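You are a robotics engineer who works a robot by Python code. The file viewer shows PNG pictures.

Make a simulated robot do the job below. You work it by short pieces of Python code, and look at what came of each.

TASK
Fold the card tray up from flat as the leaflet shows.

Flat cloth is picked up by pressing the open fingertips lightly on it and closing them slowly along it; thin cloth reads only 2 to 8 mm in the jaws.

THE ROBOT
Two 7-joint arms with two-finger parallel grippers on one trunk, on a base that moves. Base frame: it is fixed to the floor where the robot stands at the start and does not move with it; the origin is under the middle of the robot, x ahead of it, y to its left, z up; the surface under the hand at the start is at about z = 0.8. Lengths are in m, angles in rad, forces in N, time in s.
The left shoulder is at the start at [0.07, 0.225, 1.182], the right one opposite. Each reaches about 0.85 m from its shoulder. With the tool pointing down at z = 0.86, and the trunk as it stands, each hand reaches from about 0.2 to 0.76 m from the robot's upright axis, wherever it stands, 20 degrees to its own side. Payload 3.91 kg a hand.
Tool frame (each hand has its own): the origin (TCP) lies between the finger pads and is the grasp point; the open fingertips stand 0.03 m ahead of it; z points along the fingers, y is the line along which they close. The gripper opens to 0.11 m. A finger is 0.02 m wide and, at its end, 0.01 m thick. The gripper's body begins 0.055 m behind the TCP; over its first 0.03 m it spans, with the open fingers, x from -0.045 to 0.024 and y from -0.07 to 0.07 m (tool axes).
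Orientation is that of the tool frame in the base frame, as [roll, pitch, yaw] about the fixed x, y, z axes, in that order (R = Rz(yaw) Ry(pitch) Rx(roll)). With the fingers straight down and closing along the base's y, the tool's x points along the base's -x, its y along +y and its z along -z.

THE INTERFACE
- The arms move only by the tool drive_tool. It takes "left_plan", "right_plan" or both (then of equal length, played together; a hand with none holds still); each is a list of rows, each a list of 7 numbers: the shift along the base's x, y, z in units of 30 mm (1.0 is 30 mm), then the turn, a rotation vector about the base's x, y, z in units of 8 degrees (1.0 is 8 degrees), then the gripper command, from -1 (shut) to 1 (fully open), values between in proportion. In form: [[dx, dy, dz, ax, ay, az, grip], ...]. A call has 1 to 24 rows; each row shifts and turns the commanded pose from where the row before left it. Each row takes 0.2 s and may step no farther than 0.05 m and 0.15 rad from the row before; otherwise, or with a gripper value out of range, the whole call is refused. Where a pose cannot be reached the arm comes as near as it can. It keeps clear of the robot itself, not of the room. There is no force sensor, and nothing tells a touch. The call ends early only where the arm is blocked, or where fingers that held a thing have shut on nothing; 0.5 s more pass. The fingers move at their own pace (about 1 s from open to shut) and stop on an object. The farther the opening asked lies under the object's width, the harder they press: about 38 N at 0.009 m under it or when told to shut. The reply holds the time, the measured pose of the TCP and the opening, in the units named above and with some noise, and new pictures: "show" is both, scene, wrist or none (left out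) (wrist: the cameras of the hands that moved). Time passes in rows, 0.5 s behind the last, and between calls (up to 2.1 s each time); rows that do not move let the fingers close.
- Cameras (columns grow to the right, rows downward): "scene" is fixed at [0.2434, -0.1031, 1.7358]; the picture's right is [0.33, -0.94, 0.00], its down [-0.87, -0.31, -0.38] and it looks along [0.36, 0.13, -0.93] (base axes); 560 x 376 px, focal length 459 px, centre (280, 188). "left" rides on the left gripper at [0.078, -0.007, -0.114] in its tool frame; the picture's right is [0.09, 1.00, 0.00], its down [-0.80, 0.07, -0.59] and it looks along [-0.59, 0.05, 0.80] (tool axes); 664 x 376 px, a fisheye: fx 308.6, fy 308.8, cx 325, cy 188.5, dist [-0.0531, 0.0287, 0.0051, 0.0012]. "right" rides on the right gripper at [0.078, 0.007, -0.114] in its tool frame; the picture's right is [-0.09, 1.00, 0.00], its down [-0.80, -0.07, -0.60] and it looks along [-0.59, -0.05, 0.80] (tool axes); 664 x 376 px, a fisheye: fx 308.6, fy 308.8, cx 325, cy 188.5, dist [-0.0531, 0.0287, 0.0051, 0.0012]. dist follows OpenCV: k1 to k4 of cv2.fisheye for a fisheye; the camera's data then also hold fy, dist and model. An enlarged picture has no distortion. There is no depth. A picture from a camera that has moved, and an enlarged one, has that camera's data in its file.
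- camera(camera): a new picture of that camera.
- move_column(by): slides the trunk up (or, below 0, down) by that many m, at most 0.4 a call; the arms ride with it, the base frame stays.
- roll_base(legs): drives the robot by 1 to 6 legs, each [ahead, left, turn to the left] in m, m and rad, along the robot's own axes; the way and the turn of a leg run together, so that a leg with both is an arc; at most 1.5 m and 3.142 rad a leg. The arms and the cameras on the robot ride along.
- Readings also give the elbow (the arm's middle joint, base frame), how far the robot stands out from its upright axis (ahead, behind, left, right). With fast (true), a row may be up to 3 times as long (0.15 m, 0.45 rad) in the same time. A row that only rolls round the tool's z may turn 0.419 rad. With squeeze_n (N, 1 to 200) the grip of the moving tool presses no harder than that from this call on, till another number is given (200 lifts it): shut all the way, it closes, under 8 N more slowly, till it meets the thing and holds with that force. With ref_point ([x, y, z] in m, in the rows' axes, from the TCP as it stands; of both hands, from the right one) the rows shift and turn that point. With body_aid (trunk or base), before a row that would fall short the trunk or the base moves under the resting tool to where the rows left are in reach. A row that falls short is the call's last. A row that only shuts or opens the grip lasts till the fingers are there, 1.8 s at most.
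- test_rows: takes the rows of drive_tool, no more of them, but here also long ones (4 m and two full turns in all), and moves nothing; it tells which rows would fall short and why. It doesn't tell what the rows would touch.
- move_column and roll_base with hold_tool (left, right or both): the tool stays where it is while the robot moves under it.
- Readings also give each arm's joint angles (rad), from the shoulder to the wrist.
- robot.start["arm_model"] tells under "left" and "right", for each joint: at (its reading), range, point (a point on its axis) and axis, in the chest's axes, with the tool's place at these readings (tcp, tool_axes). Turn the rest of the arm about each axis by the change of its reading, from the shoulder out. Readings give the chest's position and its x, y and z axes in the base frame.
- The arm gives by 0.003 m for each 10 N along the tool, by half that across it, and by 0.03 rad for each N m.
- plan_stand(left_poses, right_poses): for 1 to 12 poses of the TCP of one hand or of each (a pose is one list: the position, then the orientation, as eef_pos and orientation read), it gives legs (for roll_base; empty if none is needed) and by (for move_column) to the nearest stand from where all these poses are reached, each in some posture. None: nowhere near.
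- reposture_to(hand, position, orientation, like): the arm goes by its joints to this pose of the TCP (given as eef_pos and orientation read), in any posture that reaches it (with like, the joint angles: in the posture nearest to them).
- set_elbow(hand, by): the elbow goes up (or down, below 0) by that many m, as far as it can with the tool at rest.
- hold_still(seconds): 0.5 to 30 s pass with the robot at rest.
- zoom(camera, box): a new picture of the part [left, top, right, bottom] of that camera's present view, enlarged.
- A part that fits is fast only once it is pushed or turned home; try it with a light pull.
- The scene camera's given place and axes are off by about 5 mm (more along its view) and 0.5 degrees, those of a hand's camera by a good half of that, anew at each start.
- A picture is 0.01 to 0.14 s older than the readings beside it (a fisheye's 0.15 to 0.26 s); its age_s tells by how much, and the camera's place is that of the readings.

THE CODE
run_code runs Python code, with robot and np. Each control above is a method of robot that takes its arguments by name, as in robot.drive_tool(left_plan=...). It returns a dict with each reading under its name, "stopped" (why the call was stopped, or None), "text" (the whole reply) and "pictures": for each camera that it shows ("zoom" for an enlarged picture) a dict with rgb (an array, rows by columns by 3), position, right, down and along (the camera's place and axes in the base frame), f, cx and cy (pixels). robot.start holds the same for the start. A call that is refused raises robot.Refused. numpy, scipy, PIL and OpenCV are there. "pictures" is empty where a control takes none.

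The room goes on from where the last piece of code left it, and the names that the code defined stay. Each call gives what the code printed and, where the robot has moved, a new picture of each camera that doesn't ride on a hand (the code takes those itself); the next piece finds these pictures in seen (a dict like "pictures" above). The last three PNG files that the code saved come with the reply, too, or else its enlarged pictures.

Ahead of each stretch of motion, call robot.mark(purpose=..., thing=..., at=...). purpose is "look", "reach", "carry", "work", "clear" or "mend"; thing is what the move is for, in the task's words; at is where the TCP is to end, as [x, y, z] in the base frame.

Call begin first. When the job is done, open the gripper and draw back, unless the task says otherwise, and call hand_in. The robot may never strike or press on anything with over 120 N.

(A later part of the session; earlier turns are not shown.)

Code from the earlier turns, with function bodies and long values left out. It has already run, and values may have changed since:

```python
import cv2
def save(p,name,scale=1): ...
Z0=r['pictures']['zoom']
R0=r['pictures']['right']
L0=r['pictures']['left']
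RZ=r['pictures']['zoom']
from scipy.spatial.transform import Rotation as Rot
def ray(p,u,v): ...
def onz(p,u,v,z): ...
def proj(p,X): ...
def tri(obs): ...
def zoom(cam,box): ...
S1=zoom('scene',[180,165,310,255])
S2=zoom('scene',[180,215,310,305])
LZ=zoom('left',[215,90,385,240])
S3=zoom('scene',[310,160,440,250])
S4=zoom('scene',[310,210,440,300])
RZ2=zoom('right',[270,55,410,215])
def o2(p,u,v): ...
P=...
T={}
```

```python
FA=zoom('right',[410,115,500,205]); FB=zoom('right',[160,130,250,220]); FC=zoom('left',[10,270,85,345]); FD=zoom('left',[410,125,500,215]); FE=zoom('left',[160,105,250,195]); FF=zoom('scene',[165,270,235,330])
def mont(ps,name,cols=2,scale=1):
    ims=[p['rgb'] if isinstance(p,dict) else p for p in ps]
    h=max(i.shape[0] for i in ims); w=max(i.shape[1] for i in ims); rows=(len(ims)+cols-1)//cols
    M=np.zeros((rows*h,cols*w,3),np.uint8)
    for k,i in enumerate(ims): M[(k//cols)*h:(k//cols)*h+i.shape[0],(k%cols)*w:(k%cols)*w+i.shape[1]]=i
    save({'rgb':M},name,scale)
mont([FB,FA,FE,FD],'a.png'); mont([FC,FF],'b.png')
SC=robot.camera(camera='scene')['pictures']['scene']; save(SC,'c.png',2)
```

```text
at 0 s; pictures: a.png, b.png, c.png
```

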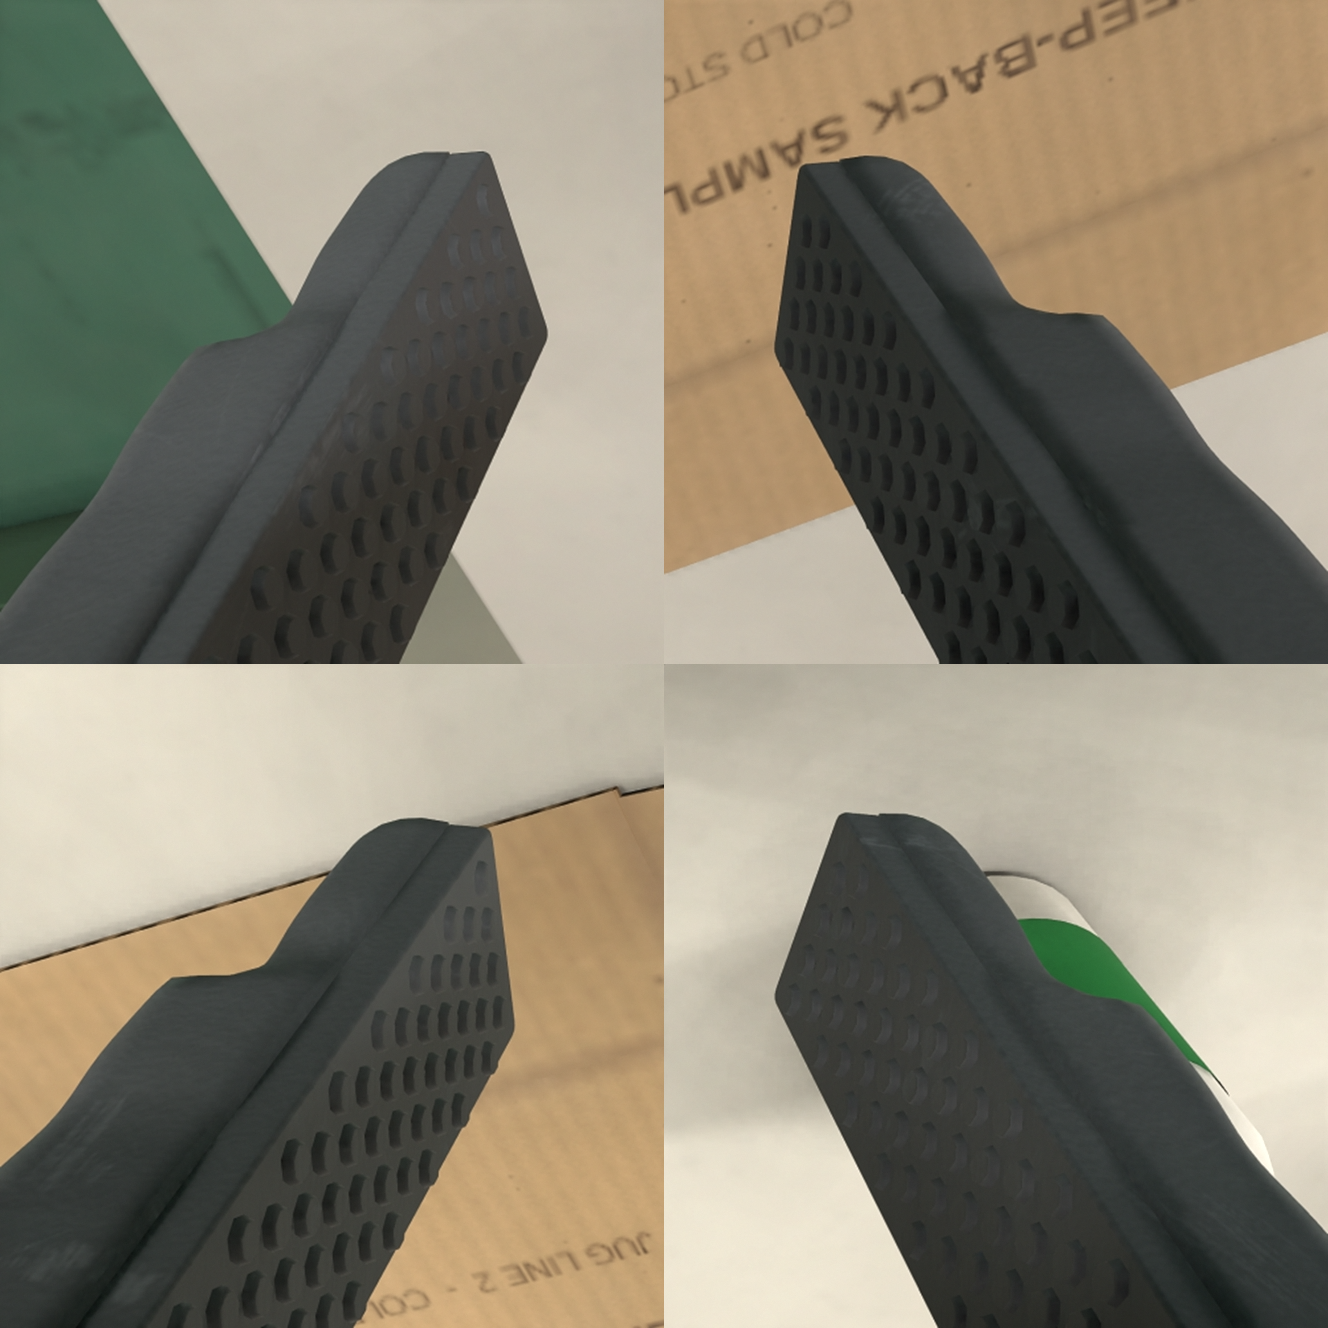

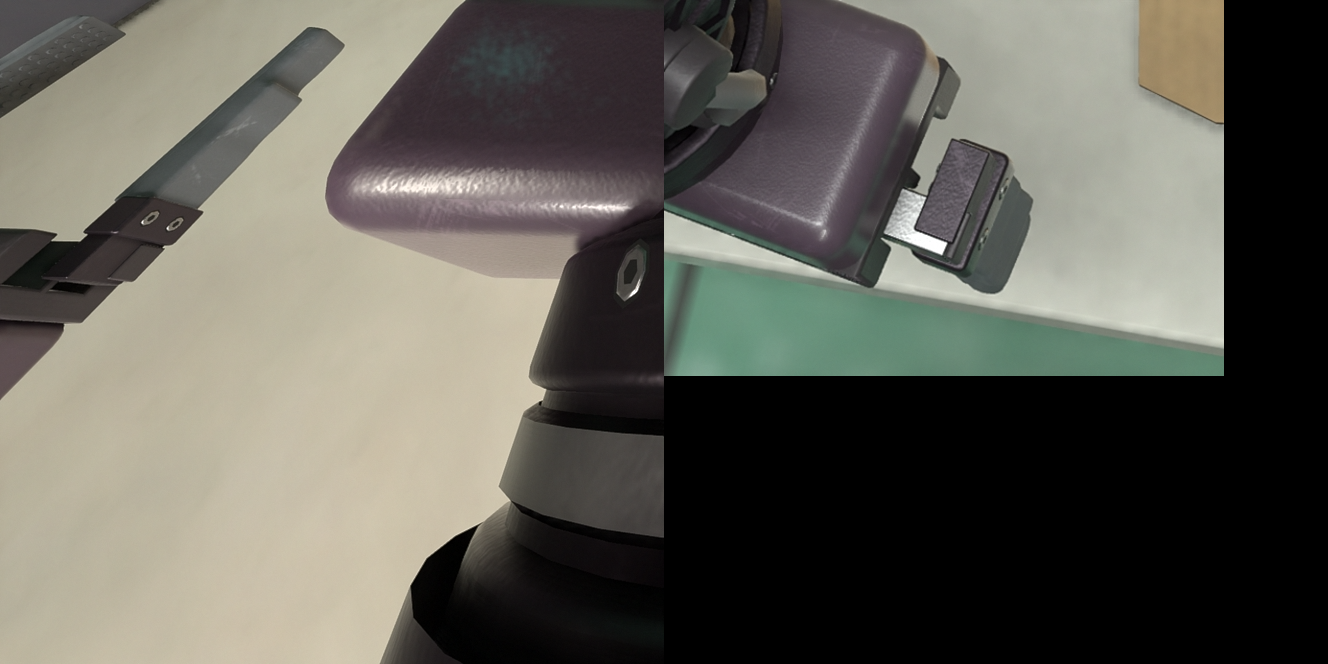

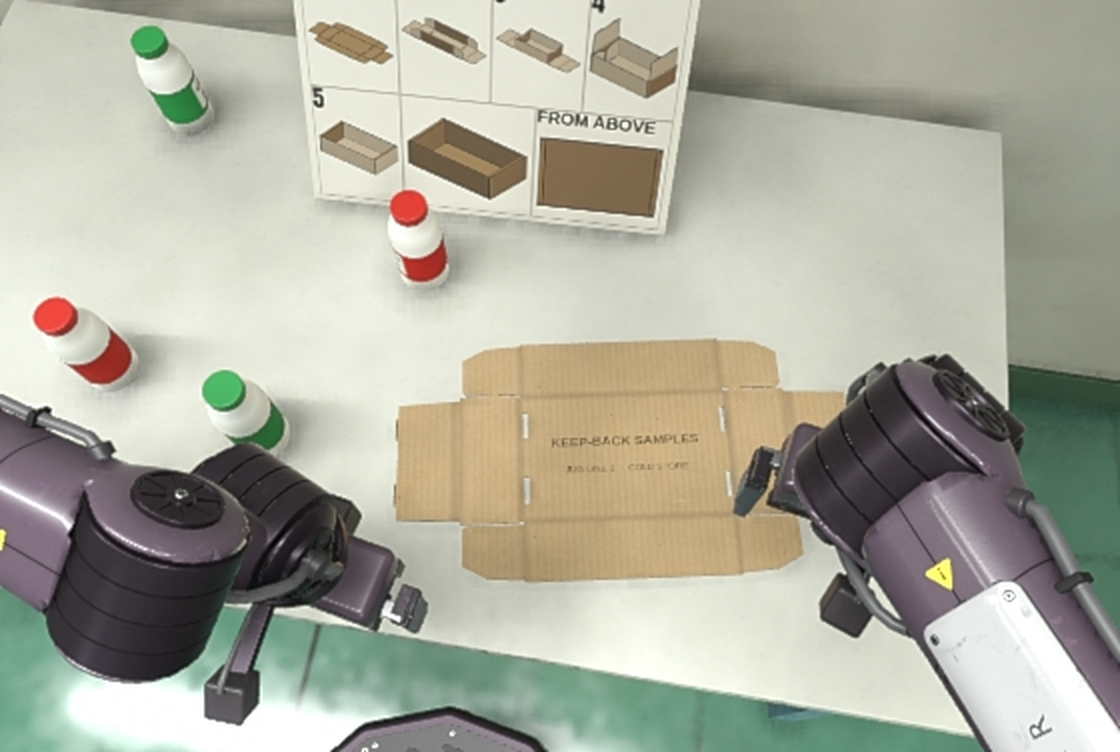

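```python
st=robot.camera(camera='scene')
print(st.keys())
def pose(r,h): return np.array(r[h+'_eef_pos']),Rot.from_euler('xyz',r[h+'_orientation']).as_matrix()
S0=robot.start
for h in('left','right'): print(h,S0[h+'_eef_pos'],S0[h+'_orientation'])
def intool(p,u,v,h,r,y):
    t,R=pose(r,h); o,d=ray(p,u,v); o=R.T@(o-t); d=R.T@d
    return o+d*(y-o[1])/d[1]
for nm,p,h,y,pts in [('FB',FB,'right',-.055,[(489,152),(548,335)]),('FA',FA,'right',.055,[(801-664,164),(774-664,351)]),('FE',FE,'left',-.055,[(491,828-664),(515,1030-664)]),('FD',FD,'left',.055,[(840-664,813-664),(774-664,997-664)])]:
    print(nm,[intool(p,u,v,h,S0,y) for u,v in pts])
for h,p in(('left',L0),('right',R0)):
    t,R=pose(S0,h); print(h,R.T@(p['position']-t),R.T@p['right'],R.T@p['down'],R.T@p['along'])
C=np.array([0.545,-0.072,0.798]); YAW=np.radians(21.5)
def Rz(a): return Rot.from_euler('z',a).as_matrix()
def toT(X): return (np.array(X)-C)@Rz(YAW)
def toW(x): return C+np.array(x)@Rz(YAW).T
for nm,u,v in [('edge1',320,603),('edge2',960,735),('redbase',425,268),('greenbase',265,432),('red2',112,366),('leafL',315,199),('leafR',665,235),('tabFR',1001,132),('tabR',1008,400)]:
    X=onz(SC,u/2,v/2,0.798); print(nm,X,toT(X))
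X,e=tri([(SC,408/2,206/2),(RZ,1205/2,1145/2)]); print('redcap',X,toT(X),e)
```

```text
dict_keys(['stopped', 'text', 'taken', 'pictures'])
left [0.2958, 0.0838, 1.0712] [3.139, -0.003, -3.141]
right [0.4527, -0.2383, 1.0994] [-3.141, 0.0, 3.141]
FB [array([ 0.0056, -0.055 ,  0.033 ]), array([-0.014 , -0.055 ,  0.0329])]
FA [array([0.0114, 0.055 , 0.0215]), array([-0.0069,  0.055 ,  0.0218])]
FE [array([ 0.0093, -0.055 ,  0.0362]), array([-0.0109, -0.055 ,  0.0359])]
FD [array([0.0164, 0.055 , 0.019 ]), array([-0.0018,  0.055 ,  0.0194])]
left [ 0.0771 -0.006  -0.1127] [0.0878 0.9961 0.0023] [-0.8008  0.0721 -0.5945] [-0.5924  0.0505  0.8041]
right [ 0.0779  0.0079 -0.1132] [-0.0861  0.9963  0.0005] [-0.8021 -0.0691 -0.5932] [-0.5909 -0.0515  0.8051]
edge1 [0.2937 0.17   0.798 ] [-0.1451  0.3173  0.    ]
edge2 [ 0.3844 -0.4573  0.798 ] [-0.2906 -0.2996  0.    ]
redbase [0.6816 0.2179 0.798 ] [0.2333 0.2196 0.    ]
greenbase [0.4385 0.3031 0.798 ] [0.0384 0.388  0.    ]
red2 [0.4517 0.4978 0.798 ] [0.122  0.5644 0.    ]
leafL [0.7245 0.3786 0.798 ] [0.3322 0.3534 0.    ]
leafR [ 0.8167 -0.032   0.798 ] [ 0.2674 -0.0624  0.    ]
tabFR [ 1.0966 -0.382   0.798 ] [ 0.3996 -0.4905  0.    ]
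tabR [ 0.7423 -0.4464  0.798 ] [ 0.0464 -0.4207  0.    ]
redcap [0.6804 0.2136 0.9366] [0.2306 0.2161 0.1386] [0.0029, 0.0029]
at 0 s; pictures: none, as the robot has not moved
```

```python
from scipy.optimize import least_squares
for p in (S1,S2,S3,S4,SC,FF,Z0): p['cam']='scene'
for p in (LZ,L0,FC,FD,FE): p['cam']='left'
for p in (RZ,RZ2,R0,FA,FB): p['cam']='right'
OFF={c:np.zeros(6) for c in('scene','left','right')}
def cor(p,off=None):
    o=(off or OFF)[p['cam']]; q=dict(p)
    M=np.stack([p['right'],p['down'],p['along']],1)
    q['position']=p['position']+M@o[:3]; M2=M@Rot.from_rotvec(o[3:]).as_matrix()
    q['right'],q['down'],q['along']=M2.T
    return q
OBS=[(k,)+o2(*a) for k,v in P.items() for a in v]
FOBS=[(FB,489,152,'right',S0,1,-1),(FB,548,335,'right',S0,-1,-1),(FA,137,164,'right',S0,1,1),(FA,110,351,'right',S0,-1,1),
      (FE,491,164,'left',S0,1,-1),(FE,515,366,'left',S0,-1,-1),(FD,176,149,'left',S0,1,1),(FD,110,333,'left',S0,-1,1),
      (S4,541/2,406/2,'right',S0,1,1)]
kinds=['wall','ear1','ear2','end','in','slot']
def kind(k):
    import re
    m=re.match(r'([a-z]+)([NF])([LR])(\d?)',k); return m[1]+m[4],(1 if m[2]=='F' else -1),(1 if m[3]=='L' else -1)
def unpack(x):
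    off={'scene':x[0:6],'left':x[6:12],'right':x[12:18]}
    return off,x[18:21],x[21],dict(zip(kinds,x[22:34].reshape(6,2))),x[34:37]
def resid(x):
    off,c,yaw,dm,fg=unpack(x); r=[]
    for k,p,u,v in OBS:
        kd,sa,sb=kind(k); X=c+Rz(yaw)@np.array([sa*dm[kd][0],sb*dm[kd][1],0])
        o,d=ray(cor(p,off),u,v); e=np.cross(d,X-o); r+=list(e/0.0004)
    for p,u,v,h,rd,sx,sy in FOBS:
        t,R=pose(rd,h); X=t+R@np.array([sx*fg[0],sy*(rd[h+'_grip_width']/2+fg[1]),fg[2]])
        o,d=ray(cor(p,off),u,v); r+=list(np.cross(d,X-o)/0.0005)
    r+=list(x[0:6]/np.array([.004,.004,.008,.006,.006,.006]))
    for i in(6,12): r+=list(x[i:i+6]/np.array([.002,.002,.004,.004,.004,.004]))
    r+=[(fg[0]-.01)/.001,fg[1]/.001,(fg[2]-.029)/.002]
    return np.array(r)
x0=np.r_[np.zeros(18),C,YAW,[.131,.11,.128,.15,.115,.174,.07,.176,.063,.244,.036,.106],[.01,0,.03]]
def BA():
    global OFF,C,YAW,DM,FG,x0
    s=least_squares(resid,x0,x_scale=0.001); x0=s.x
    OFF,C,YAW,DM,FG=unpack(s.x); sd=np.sqrt(np.diag(np.linalg.inv(s.jac.T@s.jac)))
    print('rms',np.sqrt(np.mean(s.fun**2)),'max',np.abs(s.fun).max()); print(OFF); print('C',C,sd[18:21],np.degrees(YAW),np.degrees(sd[21])); print(DM,FG,sd[34:37])
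BA()
```

```text
rms 0.41486639673948894 max 1.7910740556991571
{'scene': array([ 0.0008, -0.    , -0.0043,  0.0027,  0.0044, -0.0034]), 'left': array([-0.0031,  0.0011,  0.0027, -0.0032, -0.0013, -0.0053]), 'right': array([-0.0014, -0.001 , -0.0008,  0.0026, -0.0046, -0.0001])}
C [ 0.5485 -0.0762  0.8001] [0.0012 0.0005 0.0023] 21.695442592270563 0.10404356567576611
{'wall': array([0.1319, 0.1108]), 'ear1': array([0.1275, 0.15  ]), 'ear2': array([0.1143, 0.1751]), 'end': array([0.0703, 0.1775]), 'in': array([0.0634, 0.2445]), 'slot': array([0.0365, 0.107 ])} [0.0096 0.0003 0.0289] [0.0002 0.0005 0.0015]
at 0 s; pictures: none, as the robot has not moved
```

```python
def rect(p,ar,br,res=0.0002,z=0):
    aa=np.arange(ar[1],ar[0],-res); bb=np.arange(br[1],br[0],-res)
    A,B=np.meshgrid(aa,bb,indexing='ij'); X=toW(np.stack([A.ravel(),B.ravel(),np.full(A.size,z)],1))
    uv=proj(cor(p),X).reshape(A.shape+(2,)).astype(np.float32)
    im=cv2.remap(p['rgb'],uv[...,0],uv[...,1],cv2.INTER_CUBIC)
    for a in np.arange(np.ceil(ar[0]*100),ar[1]*100): 
        y=int(round((ar[1]-a/100)/res)); cv2.line(im,(0,y),(12,y),(255,0,0),1); cv2.putText(im,'%d'%(a*10),(14,y+4),0,.35,(255,0,0))
    for b in np.arange(np.ceil(br[0]*100),br[1]*100): 
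        x=int(round((br[1]-b/100)/res)); cv2.line(im,(x,0),(x,12),(0,0,255),1); cv2.putText(im,'%d'%(b*10),(x-10,24),0,.35,(0,0,255))
    return im
save({'rgb':rect(LZ,(-.14,.08),(.08,.26))},'a.png')
for nm,p,u,v in [('notch ear side',LZ,395,558),('notch',LZ,399,567),('end hinge',LZ,411,568),('strip',LZ,728,496),('tab',LZ,1106,484),('tab',LZ,1133,591),('tabroot',LZ,1090,483),('tabroot',LZ,1121,602),('slot',LZ,409,657),('slot',LZ,429,652),('slot',LZ,464,770),('slot',LZ,483,765),('h3',LZ,762,495),('ear',LZ,698,453),('ear',LZ,686,479),
  ('R notch',RZ2,762,422),('R notch',RZ2,766,433),('R end hinge',RZ2,753,445),('R end hinge',RZ2,1016,1013),('R ear',RZ2,1032,1020),('R h3',RZ2,420,622),('R h3',RZ2,700,1122)]:
    print(nm,toT(onz(cor(p),u/2-.25,v/2-.25,C[2])))
def zoom(cam,box):
    p=robot.zoom(camera=cam,box=[float(b) for b in box])['pictures']['zoom']; p['cam']=cam; return p
def cam(c):
    p=robot.camera(camera=c)['pictures'][c]; p['cam']=c; return p
E1=zoom('left',[325,110,385,170]); save(E1,'b.png',2)
```

```text
notch ear side [-0.072   0.1111  0.    ]
notch [-0.07   0.111  0.   ]
end hinge [-0.0691  0.1132  0.    ]
strip [-0.0665  0.1776  0.    ]
tab [-0.0487  0.2474  0.    ]
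tab [-0.0245  0.2474  0.    ]
tabroot [-0.0498  0.2446  0.    ]
tabroot [-0.0228  0.2446  0.    ]
slot [-0.0505  0.1047  0.    ]
slot [-0.0504  0.109   0.    ]
slot [-0.0219  0.1047  0.    ]
slot [-0.022   0.1089  0.    ]
h3 [-0.0649  0.1839  0.    ]
ear [-0.0767  0.1751  0.    ]
ear [-0.0722  0.1711  0.    ]
R notch [-0.0722 -0.1107  0.    ]
R notch [-0.07   -0.1109  0.    ]
R end hinge [-0.069  -0.1139  0.    ]
R end hinge [ 0.0689 -0.1135  0.    ]
R ear [ 0.0721 -0.1111  0.    ]
R h3 [-0.0659 -0.1841  0.    ]
R h3 [ 0.065  -0.1852  0.    ]
at 0 s; pictures: a.png, b.png
```

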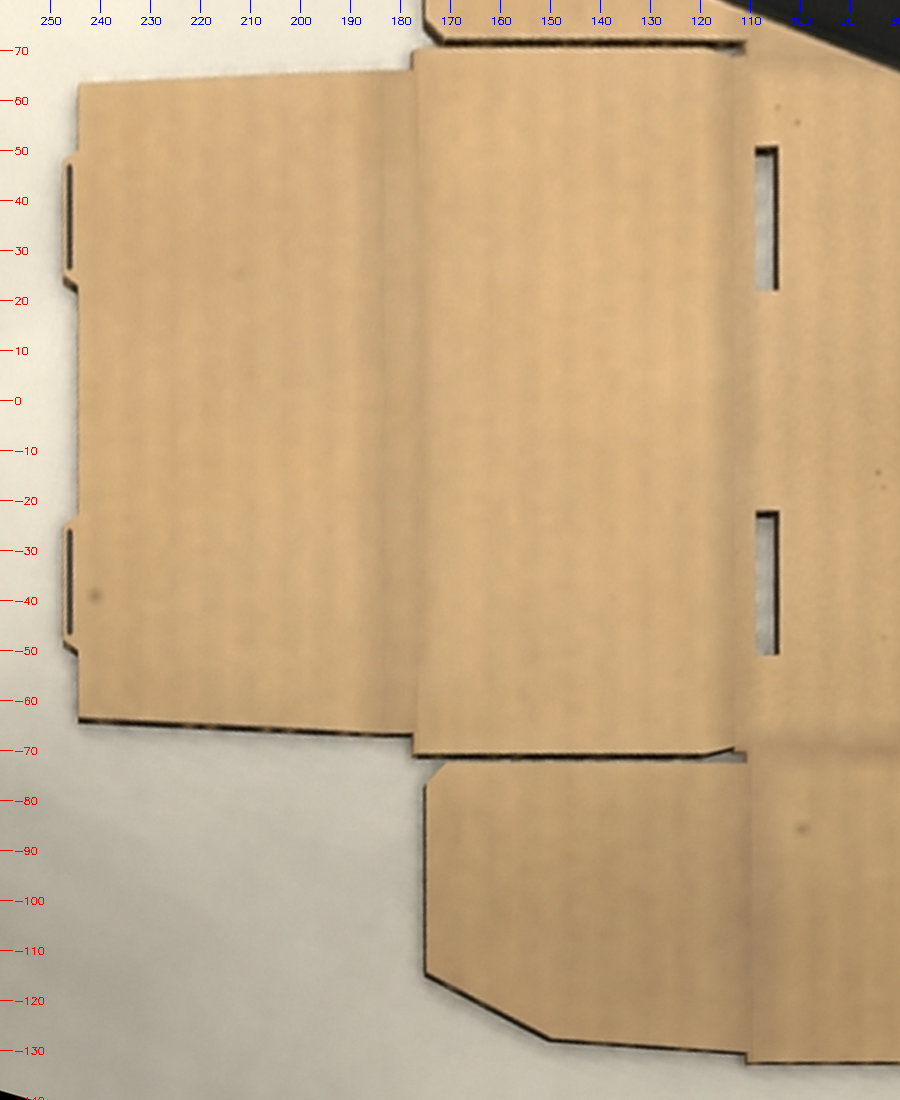

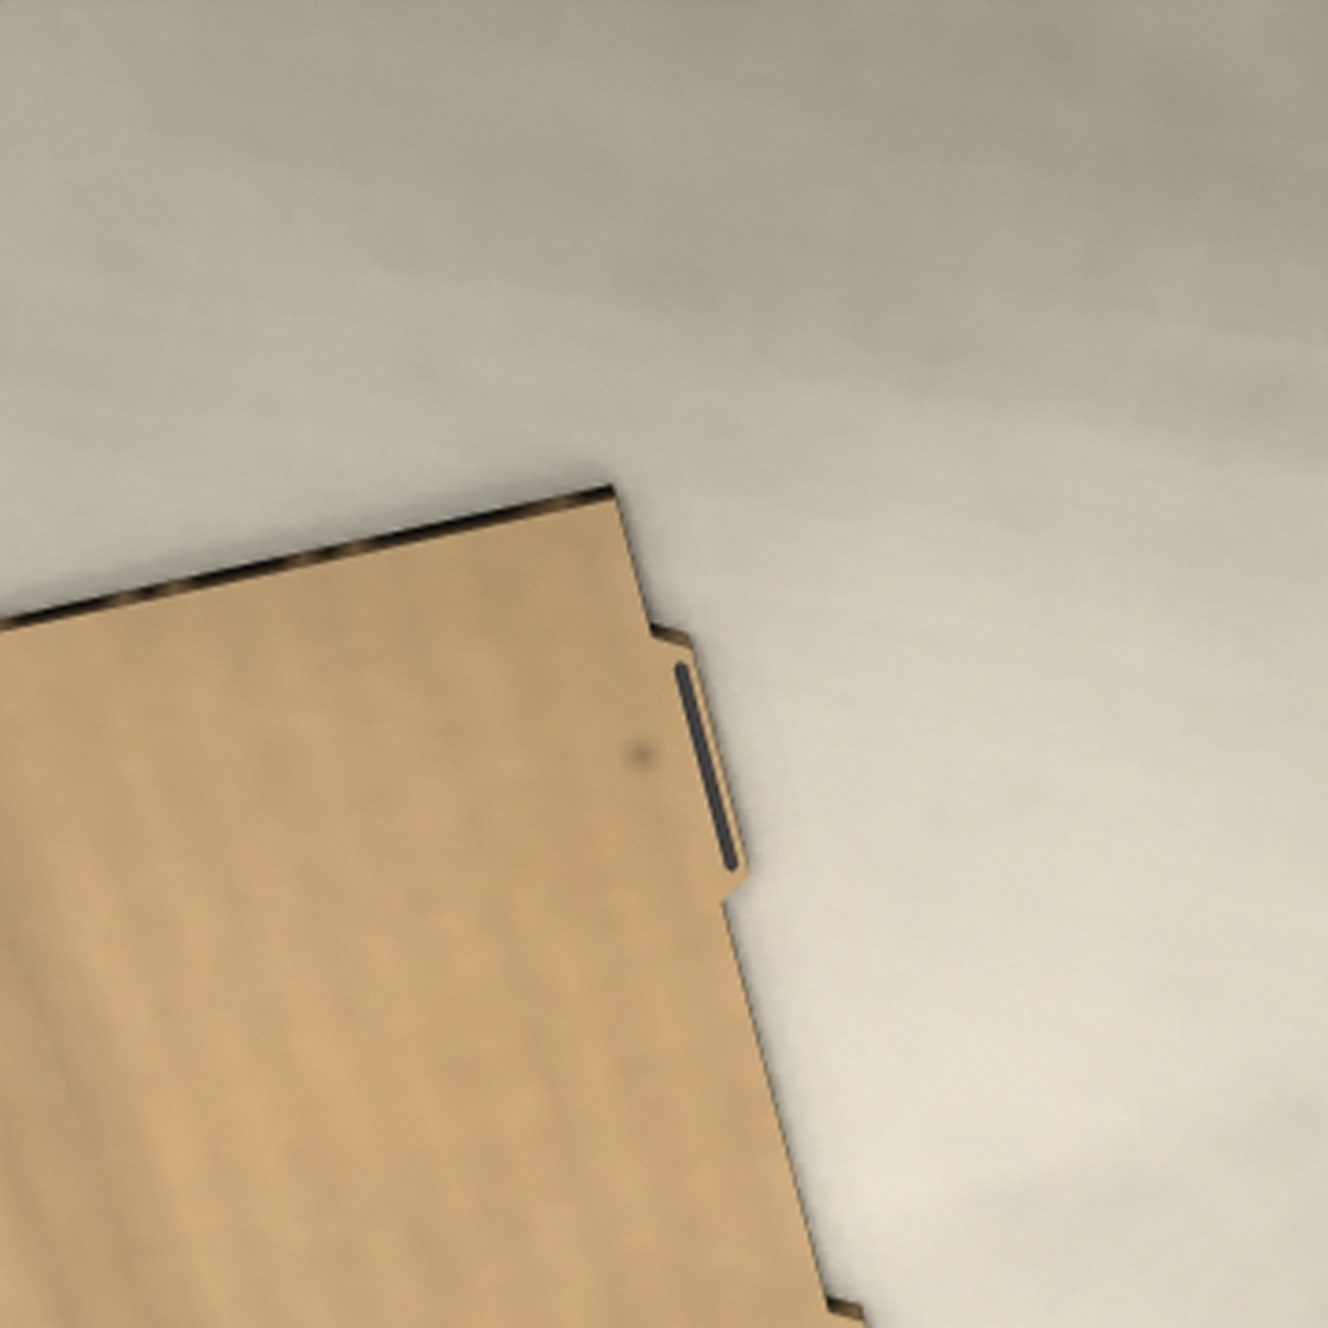

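```python
from scipy.spatial.transform import Slerp
from scipy.interpolate import PchipInterpolator
TIP=0.03
RD=np.diag([-1.,1,-1])
# hand state in tray frame: a,b,z of the point midway between the fingertips; yaw psi, lean toward +a, lean toward +b (deg); opening
def st2pose(s):
    a,b,z,psi,la,lb,w=s
    R=Rz(YAW)@Rot.from_rotvec(np.radians([-lb,la,0])).as_matrix()@Rz(np.radians(psi))@RD
    return toW([a,b,z])-R[:,2]*TIP,R,w
def pose2st(t,R,w,ref=60):
    x=toT(t+R[:,2]*TIP); M=Rz(YAW).T@R@RD; up=M[:,2]
    ax=np.cross([0,0,1],up); n=np.linalg.norm(ax); rv=ax/n*np.arctan2(n,up[2]) if n>1e-9 else np.zeros(3)
    Y=Rot.from_rotvec(-rv).as_matrix()@M; psi=np.degrees(np.arctan2(Y[1,0],Y[0,0])); psi=(psi-ref+180)%360-180+ref
    return np.r_[x,psi,np.degrees(rv[1]),-np.degrees(rv[0]),w]
CMD={h:pose(S0,h)+(0.11,) for h in('left','right')}
def cur(h): return pose2st(*CMD[h])
def rows_of(h,states,frm=None):
    t0,R0_,_=frm or CMD[h]; out=[]
    for s in states:
        t,R,w=st2pose(s)
        out.append([float(v) for v in np.r_[(t-t0)/0.03,np.degrees(Rot.from_matrix(R@R0_.T).as_rotvec())/8,np.clip(w/0.055-1,-1,1)]]); t0,R0_=t,R
    return out
def path(h,wps,frm=None):
    # wps: list of (rows, state); smooth through the waypoints, starts and ends gently
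    s0=cur(h) if frm is None else np.array(frm,float); ts=np.cumsum([0]+[n for n,_ in wps]); X=np.array([s0]+[s for _,s in wps],float)
    f=PchipInterpolator(np.r_[-1,ts,ts[-1]+1],np.vstack([X[0],X,X[-1]]))
    return list(f(np.arange(1,ts[-1]+1)))
def test(left=None,right=None):
    kw={}
    n=max(len(left or []),len(right or []))
    for h,s in(('left',left),('right',right)):
        if s: kw[h+'_plan']=rows_of(h,list(s)+[s[-1]]*(n-len(s)))
    for k,v in kw.items():
        v=np.array(v); print(k,len(v),'max step',np.linalg.norm(v[:,:3],axis=1).max()*.03,np.radians(8)*np.linalg.norm(v[:,3:6],axis=1).max())
    print(robot.test_rows(**kw)['text'])
LOG=[]
def meas(h,r=None):
    r=r or LOG[-1]; return pose2st(*pose(r,h),r[h+'_grip_width'])
def go(left=None,right=None,**k):
    n=max(len(left or []),len(right or []))
    S={h:list(s)+[s[-1]]*(n-len(s)) for h,s in(('left',left),('right',right)) if s}
    for i in range(0,n,24):
        r=robot.drive_tool(**{h+'_plan':rows_of(h,s[i:i+24]) for h,s in S.items()},**k); LOG.append(r)
        for h,s in S.items(): CMD[h]=st2pose(s[i:i+24][-1])
        if r['stopped']: print('STOPPED',r['text']); break
    print('t',r['time_s'],'chest',r['chest position'])
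    for h in('left','right'):
        print(h,'cmd',cur(h),'\n   meas-cmd',meas(h)-cur(h),'q',r[h+'_joint angles'])
    return r
def mark(purpose,thing,s): robot.mark(purpose=purpose,thing=thing,at=[float(v) for v in st2pose(s)[0]])
print(cur('left'),cur('right'))
H=[0,0.07,0,0,0,0,0.11]
test(left=[[0,0.07,0.05,0,0,0,0.11],H],right=[[-0.10,-0.085,0.05,90,-3,0,0.07],[-0.10,-0.085,0.0,90,-3,0,0.07],[-0.06,-0.085,0.055,90,-3,0,0.07],[-0.015,-0.085,0.04,90,-3,0,0.07],[0,-0.085,0.08,90,0,0,0.07],[0.10,-0.085,0.08,90,3,0,0.07],[0.10,-0.085,0.0,90,3,0,0.07],[0.015,-0.085,0.04,90,3,0,0.07],[0.09,-0.16,0.02,90,0,0,0.0],[0.0,-0.23,0.0,0,0,-4,0.04]])
test(left=[H,[0.09,0.16,0.02,0,0,0,0],[-0.09,0.16,0.02,0,0,0,0],[0,0.23,0,0,0,4,0.04],[0,0.12,0.12,0,0,4,0.04],[0,0.06,0.07,0,0,0,0.04]])
```

```text
[ -0.1757   0.2422   0.2411 -21.6617   0.1049  -0.2015   0.11  ] [ -0.1489  -0.1152   0.2693 -21.7294   0.0126   0.0315   0.11  ]
left_plan 10 max step 0.31139895108046695 0.3780886848210023
right_plan 10 max step 0.22638382146243477 1.9505000261687515
right hand would fall short: row 2, 3, 4, 5, 6, 7, 8, 9, 10 (row 2: joint 1, 2 at its end (1 is at the shoulder); short by 0.018 m and 0.0 rad; another posture of the arm reaches the last pose; with body_aid the robot looks for a place from which the rows are in reach)
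left_plan 6 max step 0.3443480960289312 0.3780886848210023
every row is in reach
at 0 s; pictures: scene
```

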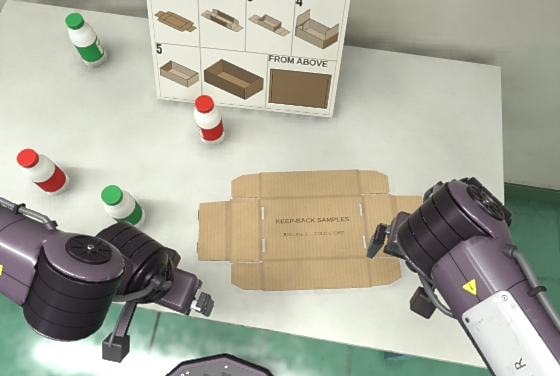

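```python
AM={h:{k:np.array(v) for k,v in S0['arm_model'][h].items()} for h in('left','right')}
CH=np.array(S0['chest position']); CA=np.array(S0['chest axes']).T
def fk(h,q,dz=0,ch=None):
    m=AM[h]; R=np.eye(3); t=np.zeros(3); pts=[]; axs=[]
    for i in range(7):
        pts.append(R@m['point'][i]+t); axs.append(R@m['axis'][i])
        Ri=Rot.from_rotvec(m['axis'][i]*(q[i]-m['at'][i])).as_matrix(); ti=m['point'][i]-Ri@m['point'][i]
        t=R@ti+t; R=R@Ri
    c=(CH if ch is None else np.array(ch))+[0,0,dz]
    return c+CA@(R@m['tcp']+t),CA@R@m['tool_axes'].T,c+np.array(pts)@CA.T,np.array(axs)@CA.T
def ik(h,s,q0,dz=0,wq=0.01):
    t,R,_=st2pose(s); m=AM[h]
    def f(q):
        a,b,_,_=fk(h,q,dz); return np.r_[(a-t)*10,Rot.from_matrix(b@R.T).as_rotvec()*2,wq*(q-q0)]
    r=least_squares(f,np.clip(q0,m['range'][:,0]+1e-3,m['range'][:,1]-1e-3),bounds=(m['range'][:,0],m['range'][:,1]),max_nfev=60)
    return r.x,np.linalg.norm(r.fun[:6])
for h in AM: print(fk(h,AM[h]['at'])[0],fk(h,AM[h]['at'])[2])
rng=np.random.default_rng(0)
for h,s in(('right',[-0.10,-0.085,0.0,90,-3,0,0.07]),('left',H)):
    sol=[]
    for i in range(50):
        m=AM[h]; q,e=ik(h,s,rng.uniform(m['range'][:,0],m['range'][:,1]))
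        if e<0.003: sol.append(np.r_[q,fk(h,q)[2][3],np.minimum(q-m['range'][:,0],m['range'][:,1]-q).min()])
    sol=np.array(sol); print(h); print(np.round(sol[np.argsort(sol[:,0])],2))
```

```text
[0.2916 0.0846 1.0734] [[0.0697 0.155  1.183 ]
 [0.0697 0.225  1.183 ]
 [0.1295 0.276  1.227 ]
 [0.2774 0.3784 1.3369]
 [0.2474 0.0946 1.3233]
 [0.2914 0.0845 1.2634]
 [0.2914 0.0845 1.2084]]
[ 0.4491 -0.2377  1.1017] [[ 0.0697 -0.155   1.183 ]
 [ 0.0697 -0.225   1.183 ]
 [ 0.0993 -0.2752  1.2516]
 [ 0.186  -0.383   1.4109]
 [ 0.4034 -0.2099  1.3447]
 [ 0.4487 -0.2376  1.2917]
 [ 0.4489 -0.2376  1.2367]]
right
[[ 0.17  0.02 -0.11  1.82  0.14 -1.94 -1.96  0.14 -0.23  0.89  0.06]
 [ 0.18 -0.13  0.07  1.81 -0.32 -1.95 -1.7   0.14 -0.19  0.89  0.05]
 [ 0.2  -0.21  0.17  1.8  -0.56 -1.97 -1.57  0.15 -0.17  0.9   0.03]
 [ 0.27  0.22 -0.39  1.77  0.77 -2.   -2.33  0.17 -0.28  0.9   0.  ]
 [ 1.25  0.76 -1.42  1.65 -1.47 -0.26  0.47  0.29 -0.42  1.11  0.  ]
 [ 1.25  0.76 -1.42  1.65 -1.47 -0.26  0.47  0.29 -0.42  1.11  0.  ]
 [ 1.25  0.76 -1.42  1.65 -1.47 -0.26  0.47  0.29 -0.42  1.11  0.  ]
 [ 1.25  0.76 -1.42  1.65 -1.47 -0.26  0.47  0.29 -0.42  1.11  0.  ]
 [ 1.26  0.76 -1.43  1.65 -1.46 -0.25  0.48  0.29 -0.42  1.11  0.01]
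 [ 1.31  0.76 -1.5   1.66 -1.42 -0.22  0.49  0.29 -0.42  1.12  0.04]
 [ 1.32  0.76 -1.51  1.66 -1.42 -0.22  0.49  0.29 -0.42  1.13  0.05]
 [ 1.55  0.74 -1.84  1.69 -1.25 -0.08  0.56  0.3  -0.41  1.17  0.22]
 [ 1.59  0.73 -1.89  1.7  -1.22 -0.05  0.58  0.31 -0.41  1.18  0.25]
 [ 1.66  0.72 -1.99  1.71 -1.16 -0.01  0.61  0.31 -0.41  1.2   0.3 ]
 [ 1.76  0.68 -2.13  1.73 -1.07  0.05  0.65  0.31 -0.4   1.22  0.4 ]
 [ 1.84  0.63 -2.25  1.74 -0.98  0.1   0.7   0.32 -0.39  1.24  0.31]
 [ 1.9   0.59 -2.35  1.75 -0.91  0.14  0.74  0.32 -0.38  1.25  0.22]
 [ 2.03  0.46 -2.57  1.78 -0.71  0.22  0.85  0.32 -0.35  1.29  0.  ]]
left
[[ 0.44 -0.27 -0.33  1.37 -0.28 -1.89  1.06  0.21  0.14  0.93  0.12]
 [ 0.44 -0.29 -0.29  1.36 -0.4  -1.89  1.14  0.21  0.14  0.93  0.12]
 [ 0.44 -0.25 -0.37  1.37 -0.17 -1.88  0.98  0.21  0.14  0.93  0.13]
 [ 0.45 -0.3  -0.26  1.35 -0.47 -1.89  1.19  0.21  0.13  0.93  0.1 ]
 [ 0.46 -0.33 -0.2   1.32 -0.64 -1.91  1.32  0.21  0.12  0.94  0.07]
 [ 0.46 -0.21 -0.46  1.38  0.08 -1.88  0.8   0.21  0.15  0.93  0.13]
 [ 0.46 -0.21 -0.48  1.38  0.14 -1.88  0.76  0.22  0.15  0.93  0.13]
 [ 0.48 -0.19 -0.52  1.37  0.26 -1.88  0.68  0.22  0.16  0.93  0.12]
 [ 0.5  -0.17 -0.58  1.35  0.45 -1.89  0.54  0.23  0.16  0.93  0.11]
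 [ 0.52 -0.17 -0.61  1.34  0.54 -1.9   0.48  0.23  0.16  0.94  0.11]
 [ 0.53 -0.16 -0.63  1.33  0.6  -1.91  0.43  0.23  0.17  0.94  0.1 ]
 [ 0.56 -0.15 -0.69  1.3   0.77 -1.92  0.31  0.24  0.17  0.94  0.08]
 [ 0.57 -0.15 -0.69  1.3   0.78 -1.93  0.3   0.24  0.17  0.94  0.08]
 [ 0.62 -0.14 -0.77  1.24  1.   -1.96  0.14  0.25  0.17  0.95  0.04]
 [ 0.67 -0.13 -0.84  1.19  1.17 -2.01  0.01  0.26  0.17  0.96  0.  ]
 [ 0.67 -0.13 -0.84  1.19  1.17 -2.01  0.01  0.26  0.17  0.96  0.  ]
 [ 0.67 -0.13 -0.84  1.19  1.17 -2.01  0.01  0.26  0.17  0.96  0.  ]
 [ 1.38  0.06 -1.57  1.07 -1.47 -0.16  2.94  0.37  0.22  1.13  0.  ]
 [ 1.38  0.06 -1.57  1.07 -1.47 -0.16  2.94  0.37  0.22  1.13  0.  ]
 [ 1.38  0.06 -1.57  1.07 -1.47 -0.16  2.94  0.37  0.22  1.13  0.  ]
 [ 1.47  0.06 -1.73  1.11 -1.38 -0.02  3.    0.37  0.22  1.15  0.  ]
 [ 1.76 -0.04 -2.22  1.24 -1.    0.38 -3.    0.37  0.2   1.23  0.  ]
 [ 1.9  -0.14 -2.46  1.31 -0.71  0.53 -2.79  0.35  0.17  1.26  0.11]
 [ 1.95 -0.2  -2.57  1.34 -0.56  0.57 -2.68  0.35  0.15  1.28  0.  ]
 [ 1.95 -0.2  -2.57  1.34 -0.56  0.57 -2.68  0.35  0.15  1.28  0.  ]
 [ 1.95 -0.2  -2.57  1.34 -0.56  0.57 -2.68  0.35  0.15  1.28  0.  ]]
at 0 s; pictures: none, as the robot has not moved
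```

```python
def best(h,s,dz=0):
    m=AM[h]; out=[]
    for q1 in (1.4,1.6,1.8,2.0,2.2):
      for q7 in(-2.5,0,2.5):
        q,e=ik(h,s,np.array([q1,0.5,-1.6-(q1-1.4),1.7,-1.1,0.1,q7]),dz)
        if e<0.003: out.append((np.minimum(q-m['range'][:,0],m['range'][:,1]-q).min(),q))
    return max(out,key=lambda a:a[0]) if out else (-1,None)
for dz in(0,-0.1):
  for h,s in [('left',H),('left',[0,.07,0,180,0,0,0]),('left',[0,.07,0,90,0,0,0]),('left',[0,.23,0,0,0,4,0]),('left',[0,.23,0,180,0,4,0]),('left',[0,.1,.12,0,0,0,0]),('left',[0,.1,.12,180,0,0,0]),('left',[-.09,.16,.02,180,0,0,0]),('right',[0.1,-.085,0,90,3,0,0]),('right',[0,-.085,0.05,90,3,0,0]),('right',[0,-.23,0,0,0,-4,0]),('right',[0,-.1,.12,0,0,0,0])]:
    mg,q=best(h,s,dz)
    print(dz,h,s,round(mg,2),None if q is None else (np.round(q,2),'j5',np.round(toT(fk(h,q,dz)[2][4]),3),np.round(fk(h,q,dz)[3][4]@Rz(YAW),2),'elb',np.round(toT(fk(h,q,dz)[2][3]),2)))
```

```text
0 left [0, 0.07, 0, 0, 0, 0, 0.11] 0.1 (array([ 1.83, -0.09, -2.34,  1.28, -0.86,  0.46, -2.9 ]), 'j5', array([-0.032,  0.078,  0.287]), array([-0.87,  0.21, -0.44]), 'elb', array([-0.08,  0.31,  0.45]))
0 left [0, 0.07, 0, 180, 0, 0, 0] 0.39 (array([ 1.71, -0.01, -2.13,  1.22, -1.08,  0.32,  0.08]), 'j5', array([-0.023,  0.072,  0.291]), array([-0.95,  0.07, -0.31]), 'elb', array([-0.06,  0.33,  0.41]))
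0 left [0, 0.07, 0, 90, 0, 0, 0] 0.37 (array([ 1.74, -0.03, -2.18,  1.23, -1.03,  0.35, -1.46]), 'j5', array([-0.026,  0.073,  0.29 ]), array([-0.93,  0.11, -0.35]), 'elb', array([-0.07,  0.32,  0.42]))
0 left [0, 0.23, 0, 0, 0, 4, 0] 0.02 (array([ 1.27,  0.68, -1.47,  1.71, -1.45, -0.23,  2.94]), 'j5', array([0.017, 0.254, 0.292]), array([-0.95, -0.18,  0.24]), 'elb', array([-0.05,  0.53,  0.31]))
0 left [0, 0.23, 0, 180, 0, 4, 0] 0.4 (array([ 1.73,  0.6 , -2.08,  1.78, -1.06,  0.05, -0.04]), 'j5', array([-0.003,  0.251,  0.294]), array([-1.  , -0.04, -0.04]), 'elb', array([-0.04,  0.51,  0.41]))
0 left [0, 0.1, 0.12, 0, 0, 0, 0] 0.08 (array([ 2.1 ,  0.07, -2.23,  1.5 , -0.99,  0.57, -2.92]), 'j5', array([-0.039,  0.109,  0.403]), array([-0.82,  0.19, -0.54]), 'elb', array([-0.08,  0.36,  0.52]))
0 left [0, 0.1, 0.12, 180, 0, 0, 0] 0.34 (array([ 2.02,  0.11, -2.12,  1.47, -1.12,  0.5 ,  0.15]), 'j5', array([-0.035,  0.105,  0.406]), array([-0.87,  0.13, -0.48]), 'elb', array([-0.07,  0.37,  0.5 ]))
0 left [-0.09, 0.16, 0.02, 180, 0, 0, 0] 0.4 (array([ 1.89,  0.24, -2.16,  1.87, -1.  ,  0.15,  0.39]), 'j5', array([-0.1  ,  0.164,  0.314]), array([-0.91,  0.38, -0.15]), 'elb', array([-0.05,  0.4 ,  0.46]))
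0 right [0.1, -0.085, 0, 90, 3, 0, 0] -1 None
0 right [0, -0.085, 0.05, 90, 3, 0, 0] 0.29 (array([ 1.81,  0.28, -2.21,  1.17, -1.17,  0.46,  0.52]), 'j5', array([-0.001, -0.056,  0.338]), array([ 0.47, -0.78,  0.42]), 'elb', array([-0.26, -0.13,  0.44]))
0 right [0, -0.23, 0, 0, 0, -4, 0] 0.23 (array([ 1.64,  0.35, -2.34,  0.75, -1.05,  0.64,  1.72]), 'j5', array([-0.007, -0.205,  0.283]), array([ 0.12, -0.83,  0.54]), 'elb', array([-0.27, -0.15,  0.39]))
0 right [0, -0.1, 0.12, 0, 0, 0, 0] 0.3 (array([ 2.  ,  0.33, -2.26,  1.29, -1.16,  0.54,  2.12]), 'j5', array([-0.02 , -0.067,  0.404]), array([ 0.45, -0.73,  0.51]), 'elb', array([-0.28, -0.14,  0.49]))
-0.1 left [0, 0.07, 0, 0, 0, 0, 0.11] 0.09 (array([ 2.04, -0.03, -2.25,  1.37, -0.97,  0.59, -2.91]), 'j5', array([-0.04 ,  0.08 ,  0.283]), array([-0.81,  0.19, -0.55]), 'elb', array([-0.09,  0.33,  0.41]))
-0.1 left [0, 0.07, 0, 180, 0, 0, 0] 0.36 (array([ 1.96,  0.01, -2.13,  1.34, -1.11,  0.5 ,  0.14]), 'j5', array([-0.036,  0.075,  0.286]), array([-0.87,  0.13, -0.48]), 'elb', array([-0.08,  0.34,  0.39]))
-0.1 left [0, 0.07, 0, 90, 0, 0, 0] 0.39 (array([ 1.99, -0.01, -2.18,  1.35, -1.06,  0.54, -1.4 ]), 'j5', array([-0.038,  0.077,  0.285]), array([-0.85,  0.15, -0.51]), 'elb', array([-0.08,  0.34,  0.39]))
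-0.1 left [0, 0.23, 0, 0, 0, 4, 0] 0.01 (array([ 2.22,  0.49, -2.38,  1.92, -0.88,  0.37, -2.99]), 'j5', array([-0.027,  0.254,  0.289]), array([-0.92,  0.11, -0.37]), 'elb', array([-0.08,  0.49,  0.43]))
-0.1 left [0, 0.23, 0, 180, 0, 4, 0] 0.37 (array([ 2.08,  0.59, -2.19,  1.9 , -1.06,  0.29,  0.07]), 'j5', array([-0.022,  0.252,  0.291]), array([-0.95,  0.05, -0.29]), 'elb', array([-0.06,  0.51,  0.4 ]))
-0.1 left [0, 0.1, 0.12, 0, 0, 0, 0] 0.02 (array([ 2.3 ,  0.07, -2.19,  1.47, -1.09,  0.77, -2.98]), 'j5', array([-0.052,  0.108,  0.394]), array([-0.71,  0.11, -0.7 ]), 'elb', array([-0.12,  0.38,  0.47]))
-0.1 left [0, 0.1, 0.12, 180, 0, 0, 0] 0.29 (array([ 2.26,  0.09, -2.14,  1.45, -1.17,  0.74,  0.12]), 'j5', array([-0.05 ,  0.106,  0.396]), array([-0.74,  0.09, -0.67]), 'elb', array([-0.11,  0.38,  0.46]))
-0.1 left [-0.09, 0.16, 0.02, 180, 0, 0, 0] 0.41 (array([ 2.2 ,  0.25, -2.15,  1.97, -0.97,  0.42,  0.47]), 'j5', array([-0.117,  0.174,  0.309]), array([-0.82,  0.41, -0.4 ]), 'elb', array([-0.08,  0.42,  0.45]))
-0.1 right [0.1, -0.085, 0, 90, 3, 0, 0] -1 None
-0.1 right [0, -0.085, 0.05, 90, 3, 0, 0] 0.22 (array([ 2.08,  0.23, -2.34,  1.25, -1.17,  0.7 ,  0.56]), 'j5', array([-0.011, -0.044,  0.329]), array([ 0.44, -0.65,  0.62]), 'elb', array([-0.28, -0.11,  0.42]))
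-0.1 right [0, -0.23, 0, 0, 0, -4, 0] 0.18 (array([ 1.81,  0.39, -2.25,  0.8 , -1.29,  0.64,  1.61]), 'j5', array([-0.002, -0.205,  0.283]), array([ 0.03, -0.84,  0.54]), 'elb', array([-0.28, -0.16,  0.34]))
-0.1 right [0, -0.1, 0.12, 0, 0, 0, 0] 0.17 (array([ 2.24,  0.25, -2.39,  1.27, -1.18,  0.79,  2.1 ]), 'j5', array([-0.027, -0.054,  0.393]), array([ 0.35, -0.61,  0.71]), 'elb', array([-0.3 , -0.11,  0.45]))
at 0 s; pictures: none, as the robot has not moved
```

```python
p=zoom('left',[60,0,600,60]); save(p,'a.png',1.5); PB=p
CH0,CA0=CH.copy(),CA.copy()
for d in(0.47,0.50):
  CH=toW([-d,0,0]); CH[2]=CH0[2]; CA=Rz(YAW)
  for h,s in [('right',[0,-.09,0,0,0,0,0]),('right',[.085,-.16,.02,0,0,0,0]),('right',[-.085,-.16,.02,0,0,0,0]),('right',[0,-.23,0,0,0,-4,0]),('right',[0,-.1,.12,0,0,0,0]),('left',[-.1,.085,0,90,-3,0,0]),('left',[0,.085,0.05,90,0,0,0]),('left',[.1,.085,0,90,3,0,0]),('left',[0,.23,0,180,0,4,0]),('left',[0,.1,.12,180,0,0,0])]:
    mg,q=best(h,s)
    print(d,h,s,round(mg,2),None if q is None else (np.round(q,2).tolist(),'j5',np.round(toT(fk(h,q)[2][4]),3).tolist(),np.round(fk(h,q)[3][4]@Rz(YAW),2).tolist()))
CH,CA=CH0,CA0
```

```text
0.47 right [0, -0.09, 0, 0, 0, 0, 0] 0.24 ([1.62, 0.42, -1.93, 1.62, -1.23, 0.03, 2.76], 'j5', [-0.002, -0.089, 0.295], [0.93, -0.37, 0.03])
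0.47 right [0.085, -0.16, 0.02, 0, 0, 0, 0] 0.37 ([1.78, 0.39, -2.19, 1.35, -1.08, 0.31, 2.55], 'j5', [0.066, -0.147, 0.311], [0.79, -0.53, 0.31])
0.47 right [-0.085, -0.16, 0.02, 0, 0, 0, 0] 0.17 ([1.65, 0.77, -1.91, 2.05, -1.29, -0.08, 2.84], 'j5', [-0.079, -0.162, 0.315], [0.95, -0.3, -0.08])
0.47 right [0, -0.23, 0, 0, 0, -4, 0] 0.38 ([1.75, 0.82, -2.12, 1.74, -1.09, 0.1, 2.47], 'j5', [-0.006, -0.246, 0.294], [0.78, -0.62, 0.05])
0.47 right [0, -0.1, 0.12, 0, 0, 0, 0] 0.15 ([2.01, 0.44, -2.04, 1.76, -1.23, 0.34, 2.86], 'j5', [-0.024, -0.093, 0.411], [0.91, -0.27, 0.33])
0.47 left [-0.1, 0.085, 0, 90, -3, 0, 0] 0.41 ([1.81, 0.41, -2.15, 2.05, -1.04, -0.07, -1.57], 'j5', [-0.11, 0.085, 0.295], [-1.0, -0.0, 0.02])
0.47 left [0, 0.085, 0.05, 90, 0, 0, 0] 0.38 ([1.9, 0.35, -2.14, 1.71, -1.08, 0.25, -1.81], 'j5', [-0.018, 0.081, 0.343], [-0.94, -0.23, -0.25])
0.47 left [0.1, 0.085, 0, 90, 3, 0, 0] 0.34 ([1.7, 0.1, -2.23, 1.07, -1.08, 0.46, -2.12], 'j5', [0.087, 0.068, 0.288], [-0.78, -0.47, -0.4])
0.47 left [0, 0.23, 0, 180, 0, 4, 0] 0.4 ([1.78, 0.8, -2.16, 1.74, -1.06, 0.11, -0.65], 'j5', [-0.007, 0.245, 0.294], [-0.79, -0.61, -0.07])
0.47 left [0, 0.1, 0.12, 180, 0, 0, 0] 0.34 ([2.15, 0.37, -2.23, 1.79, -1.04, 0.44, -0.21], 'j5', [-0.031, 0.094, 0.408], [-0.89, -0.19, -0.42])
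0.5 right [0, -0.09, 0, 0, 0, 0, 0] 0.28 ([1.67, 0.35, -2.02, 1.5, -1.16, 0.13, 2.72], 'j5', [-0.009, -0.086, 0.294], [0.9, -0.41, 0.13])
0.5 right [0.085, -0.16, 0.02, 0, 0, 0, 0] 0.35 ([1.76, 0.3, -2.22, 1.18, -1.08, 0.39, 2.48], 'j5', [0.063, -0.143, 0.309], [0.73, -0.57, 0.38])
0.5 right [-0.085, -0.16, 0.02, 0, 0, 0, 0] 0.22 ([1.7, 0.71, -1.97, 1.95, -1.24, -0.02, 2.78], 'j5', [-0.084, -0.16, 0.315], [0.94, -0.35, -0.02])
0.5 right [0, -0.23, 0, 0, 0, -4, 0] 0.38 ([1.73, 0.75, -2.11, 1.61, -1.08, 0.15, 2.43], 'j5', [-0.009, -0.243, 0.294], [0.75, -0.66, 0.11])
0.5 right [0, -0.1, 0.12, 0, 0, 0, 0] 0.23 ([1.99, 0.39, -2.05, 1.63, -1.24, 0.37, 2.77], 'j5', [-0.025, -0.09, 0.41], [0.87, -0.34, 0.36])
0.5 left [-0.1, 0.085, 0, 90, -3, 0, 0] 0.38 ([1.83, 0.39, -2.18, 1.96, -1.01, -0.01, -1.64], 'j5', [-0.114, 0.085, 0.295], [-1.0, -0.07, -0.04])
0.5 left [0, 0.085, 0.05, 90, 0, 0, 0] 0.37 ([1.88, 0.31, -2.15, 1.58, -1.09, 0.29, -1.89], 'j5', [-0.02, 0.078, 0.342], [-0.91, -0.3, -0.29])
0.5 left [0.1, 0.085, 0, 90, 3, 0, 0] 0.32 ([1.64, 0.0, -2.24, 0.81, -1.13, 0.54, -2.25], 'j5', [0.085, 0.061, 0.286], [-0.69, -0.54, -0.48])
0.5 left [0, 0.23, 0, 180, 0, 4, 0] 0.39 ([1.74, 0.74, -2.12, 1.61, -1.08, 0.15, -0.71], 'j5', [-0.009, 0.243, 0.294], [-0.75, -0.65, -0.11])
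0.5 left [0, 0.1, 0.12, 180, 0, 0, 0] 0.32 ([2.05, 0.36, -2.14, 1.64, -1.15, 0.42, -0.33], 'j5', [-0.029, 0.09, 0.409], [-0.86, -0.29, -0.41])
at 0 s; pictures: a.png
```

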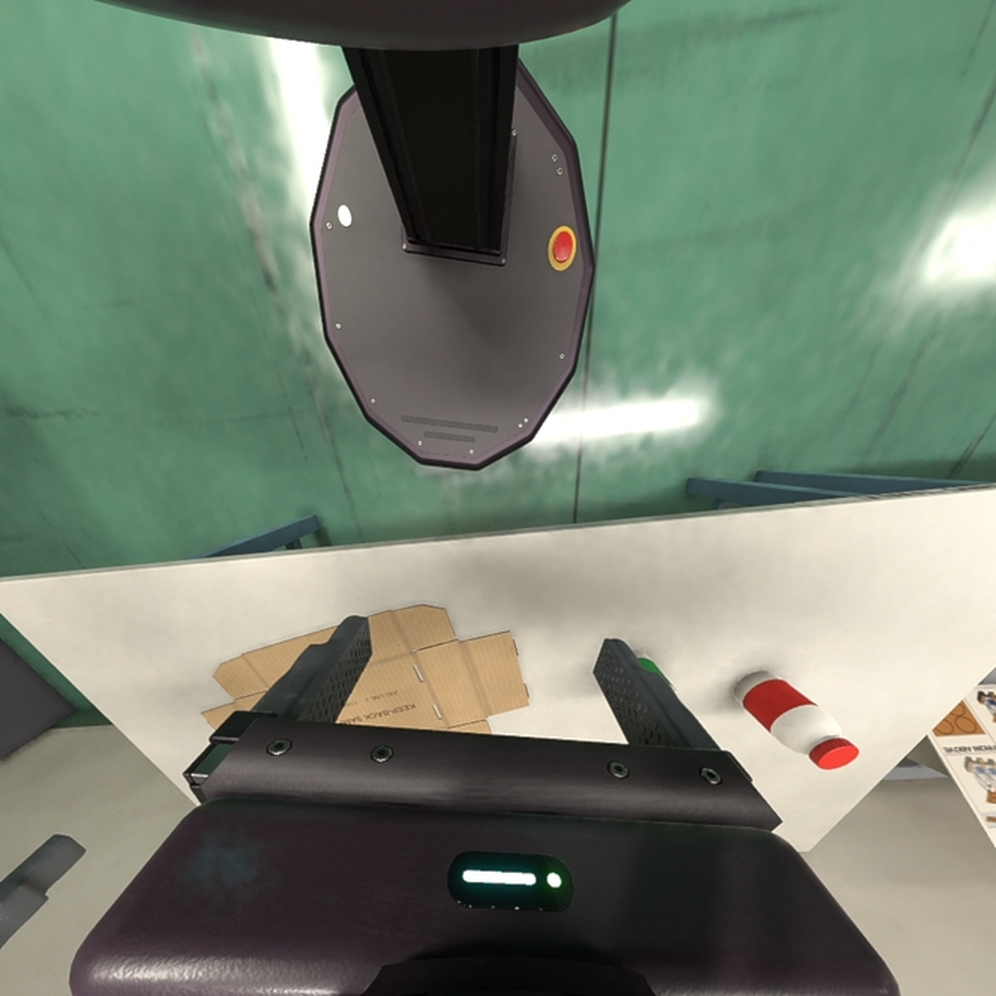

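```python
for nm,u,v in[('legR',316,520),('legL',690,484),('grey corner',72,727),('grey',0,637),('grey',0,758)]:
    print(nm,onz(cor(PB),u/1.5,v/1.5,0))
for u,v in[(108,222),(20,45),(60,140)]: print(onz(cor(R0),u,v,0))
p=zoom('right',[10,10,330,300]); save(p,'a.png',1.2); PG=p
```

```text
legR [ 0.4407 -0.4454  0.    ]
legL [ 0.2346  0.7164 -0.    ]
grey corner [ 1.4818 -1.8355  0.    ]
grey [ 0.9887 -1.8052  0.    ]
grey [ 1.7565 -2.3681  0.    ]
[ 1.412  -1.8075  0.    ]
[ 0.14   -1.9009  0.    ]
[ 0.764  -1.8638  0.    ]
at 0 s; pictures: a.png
```

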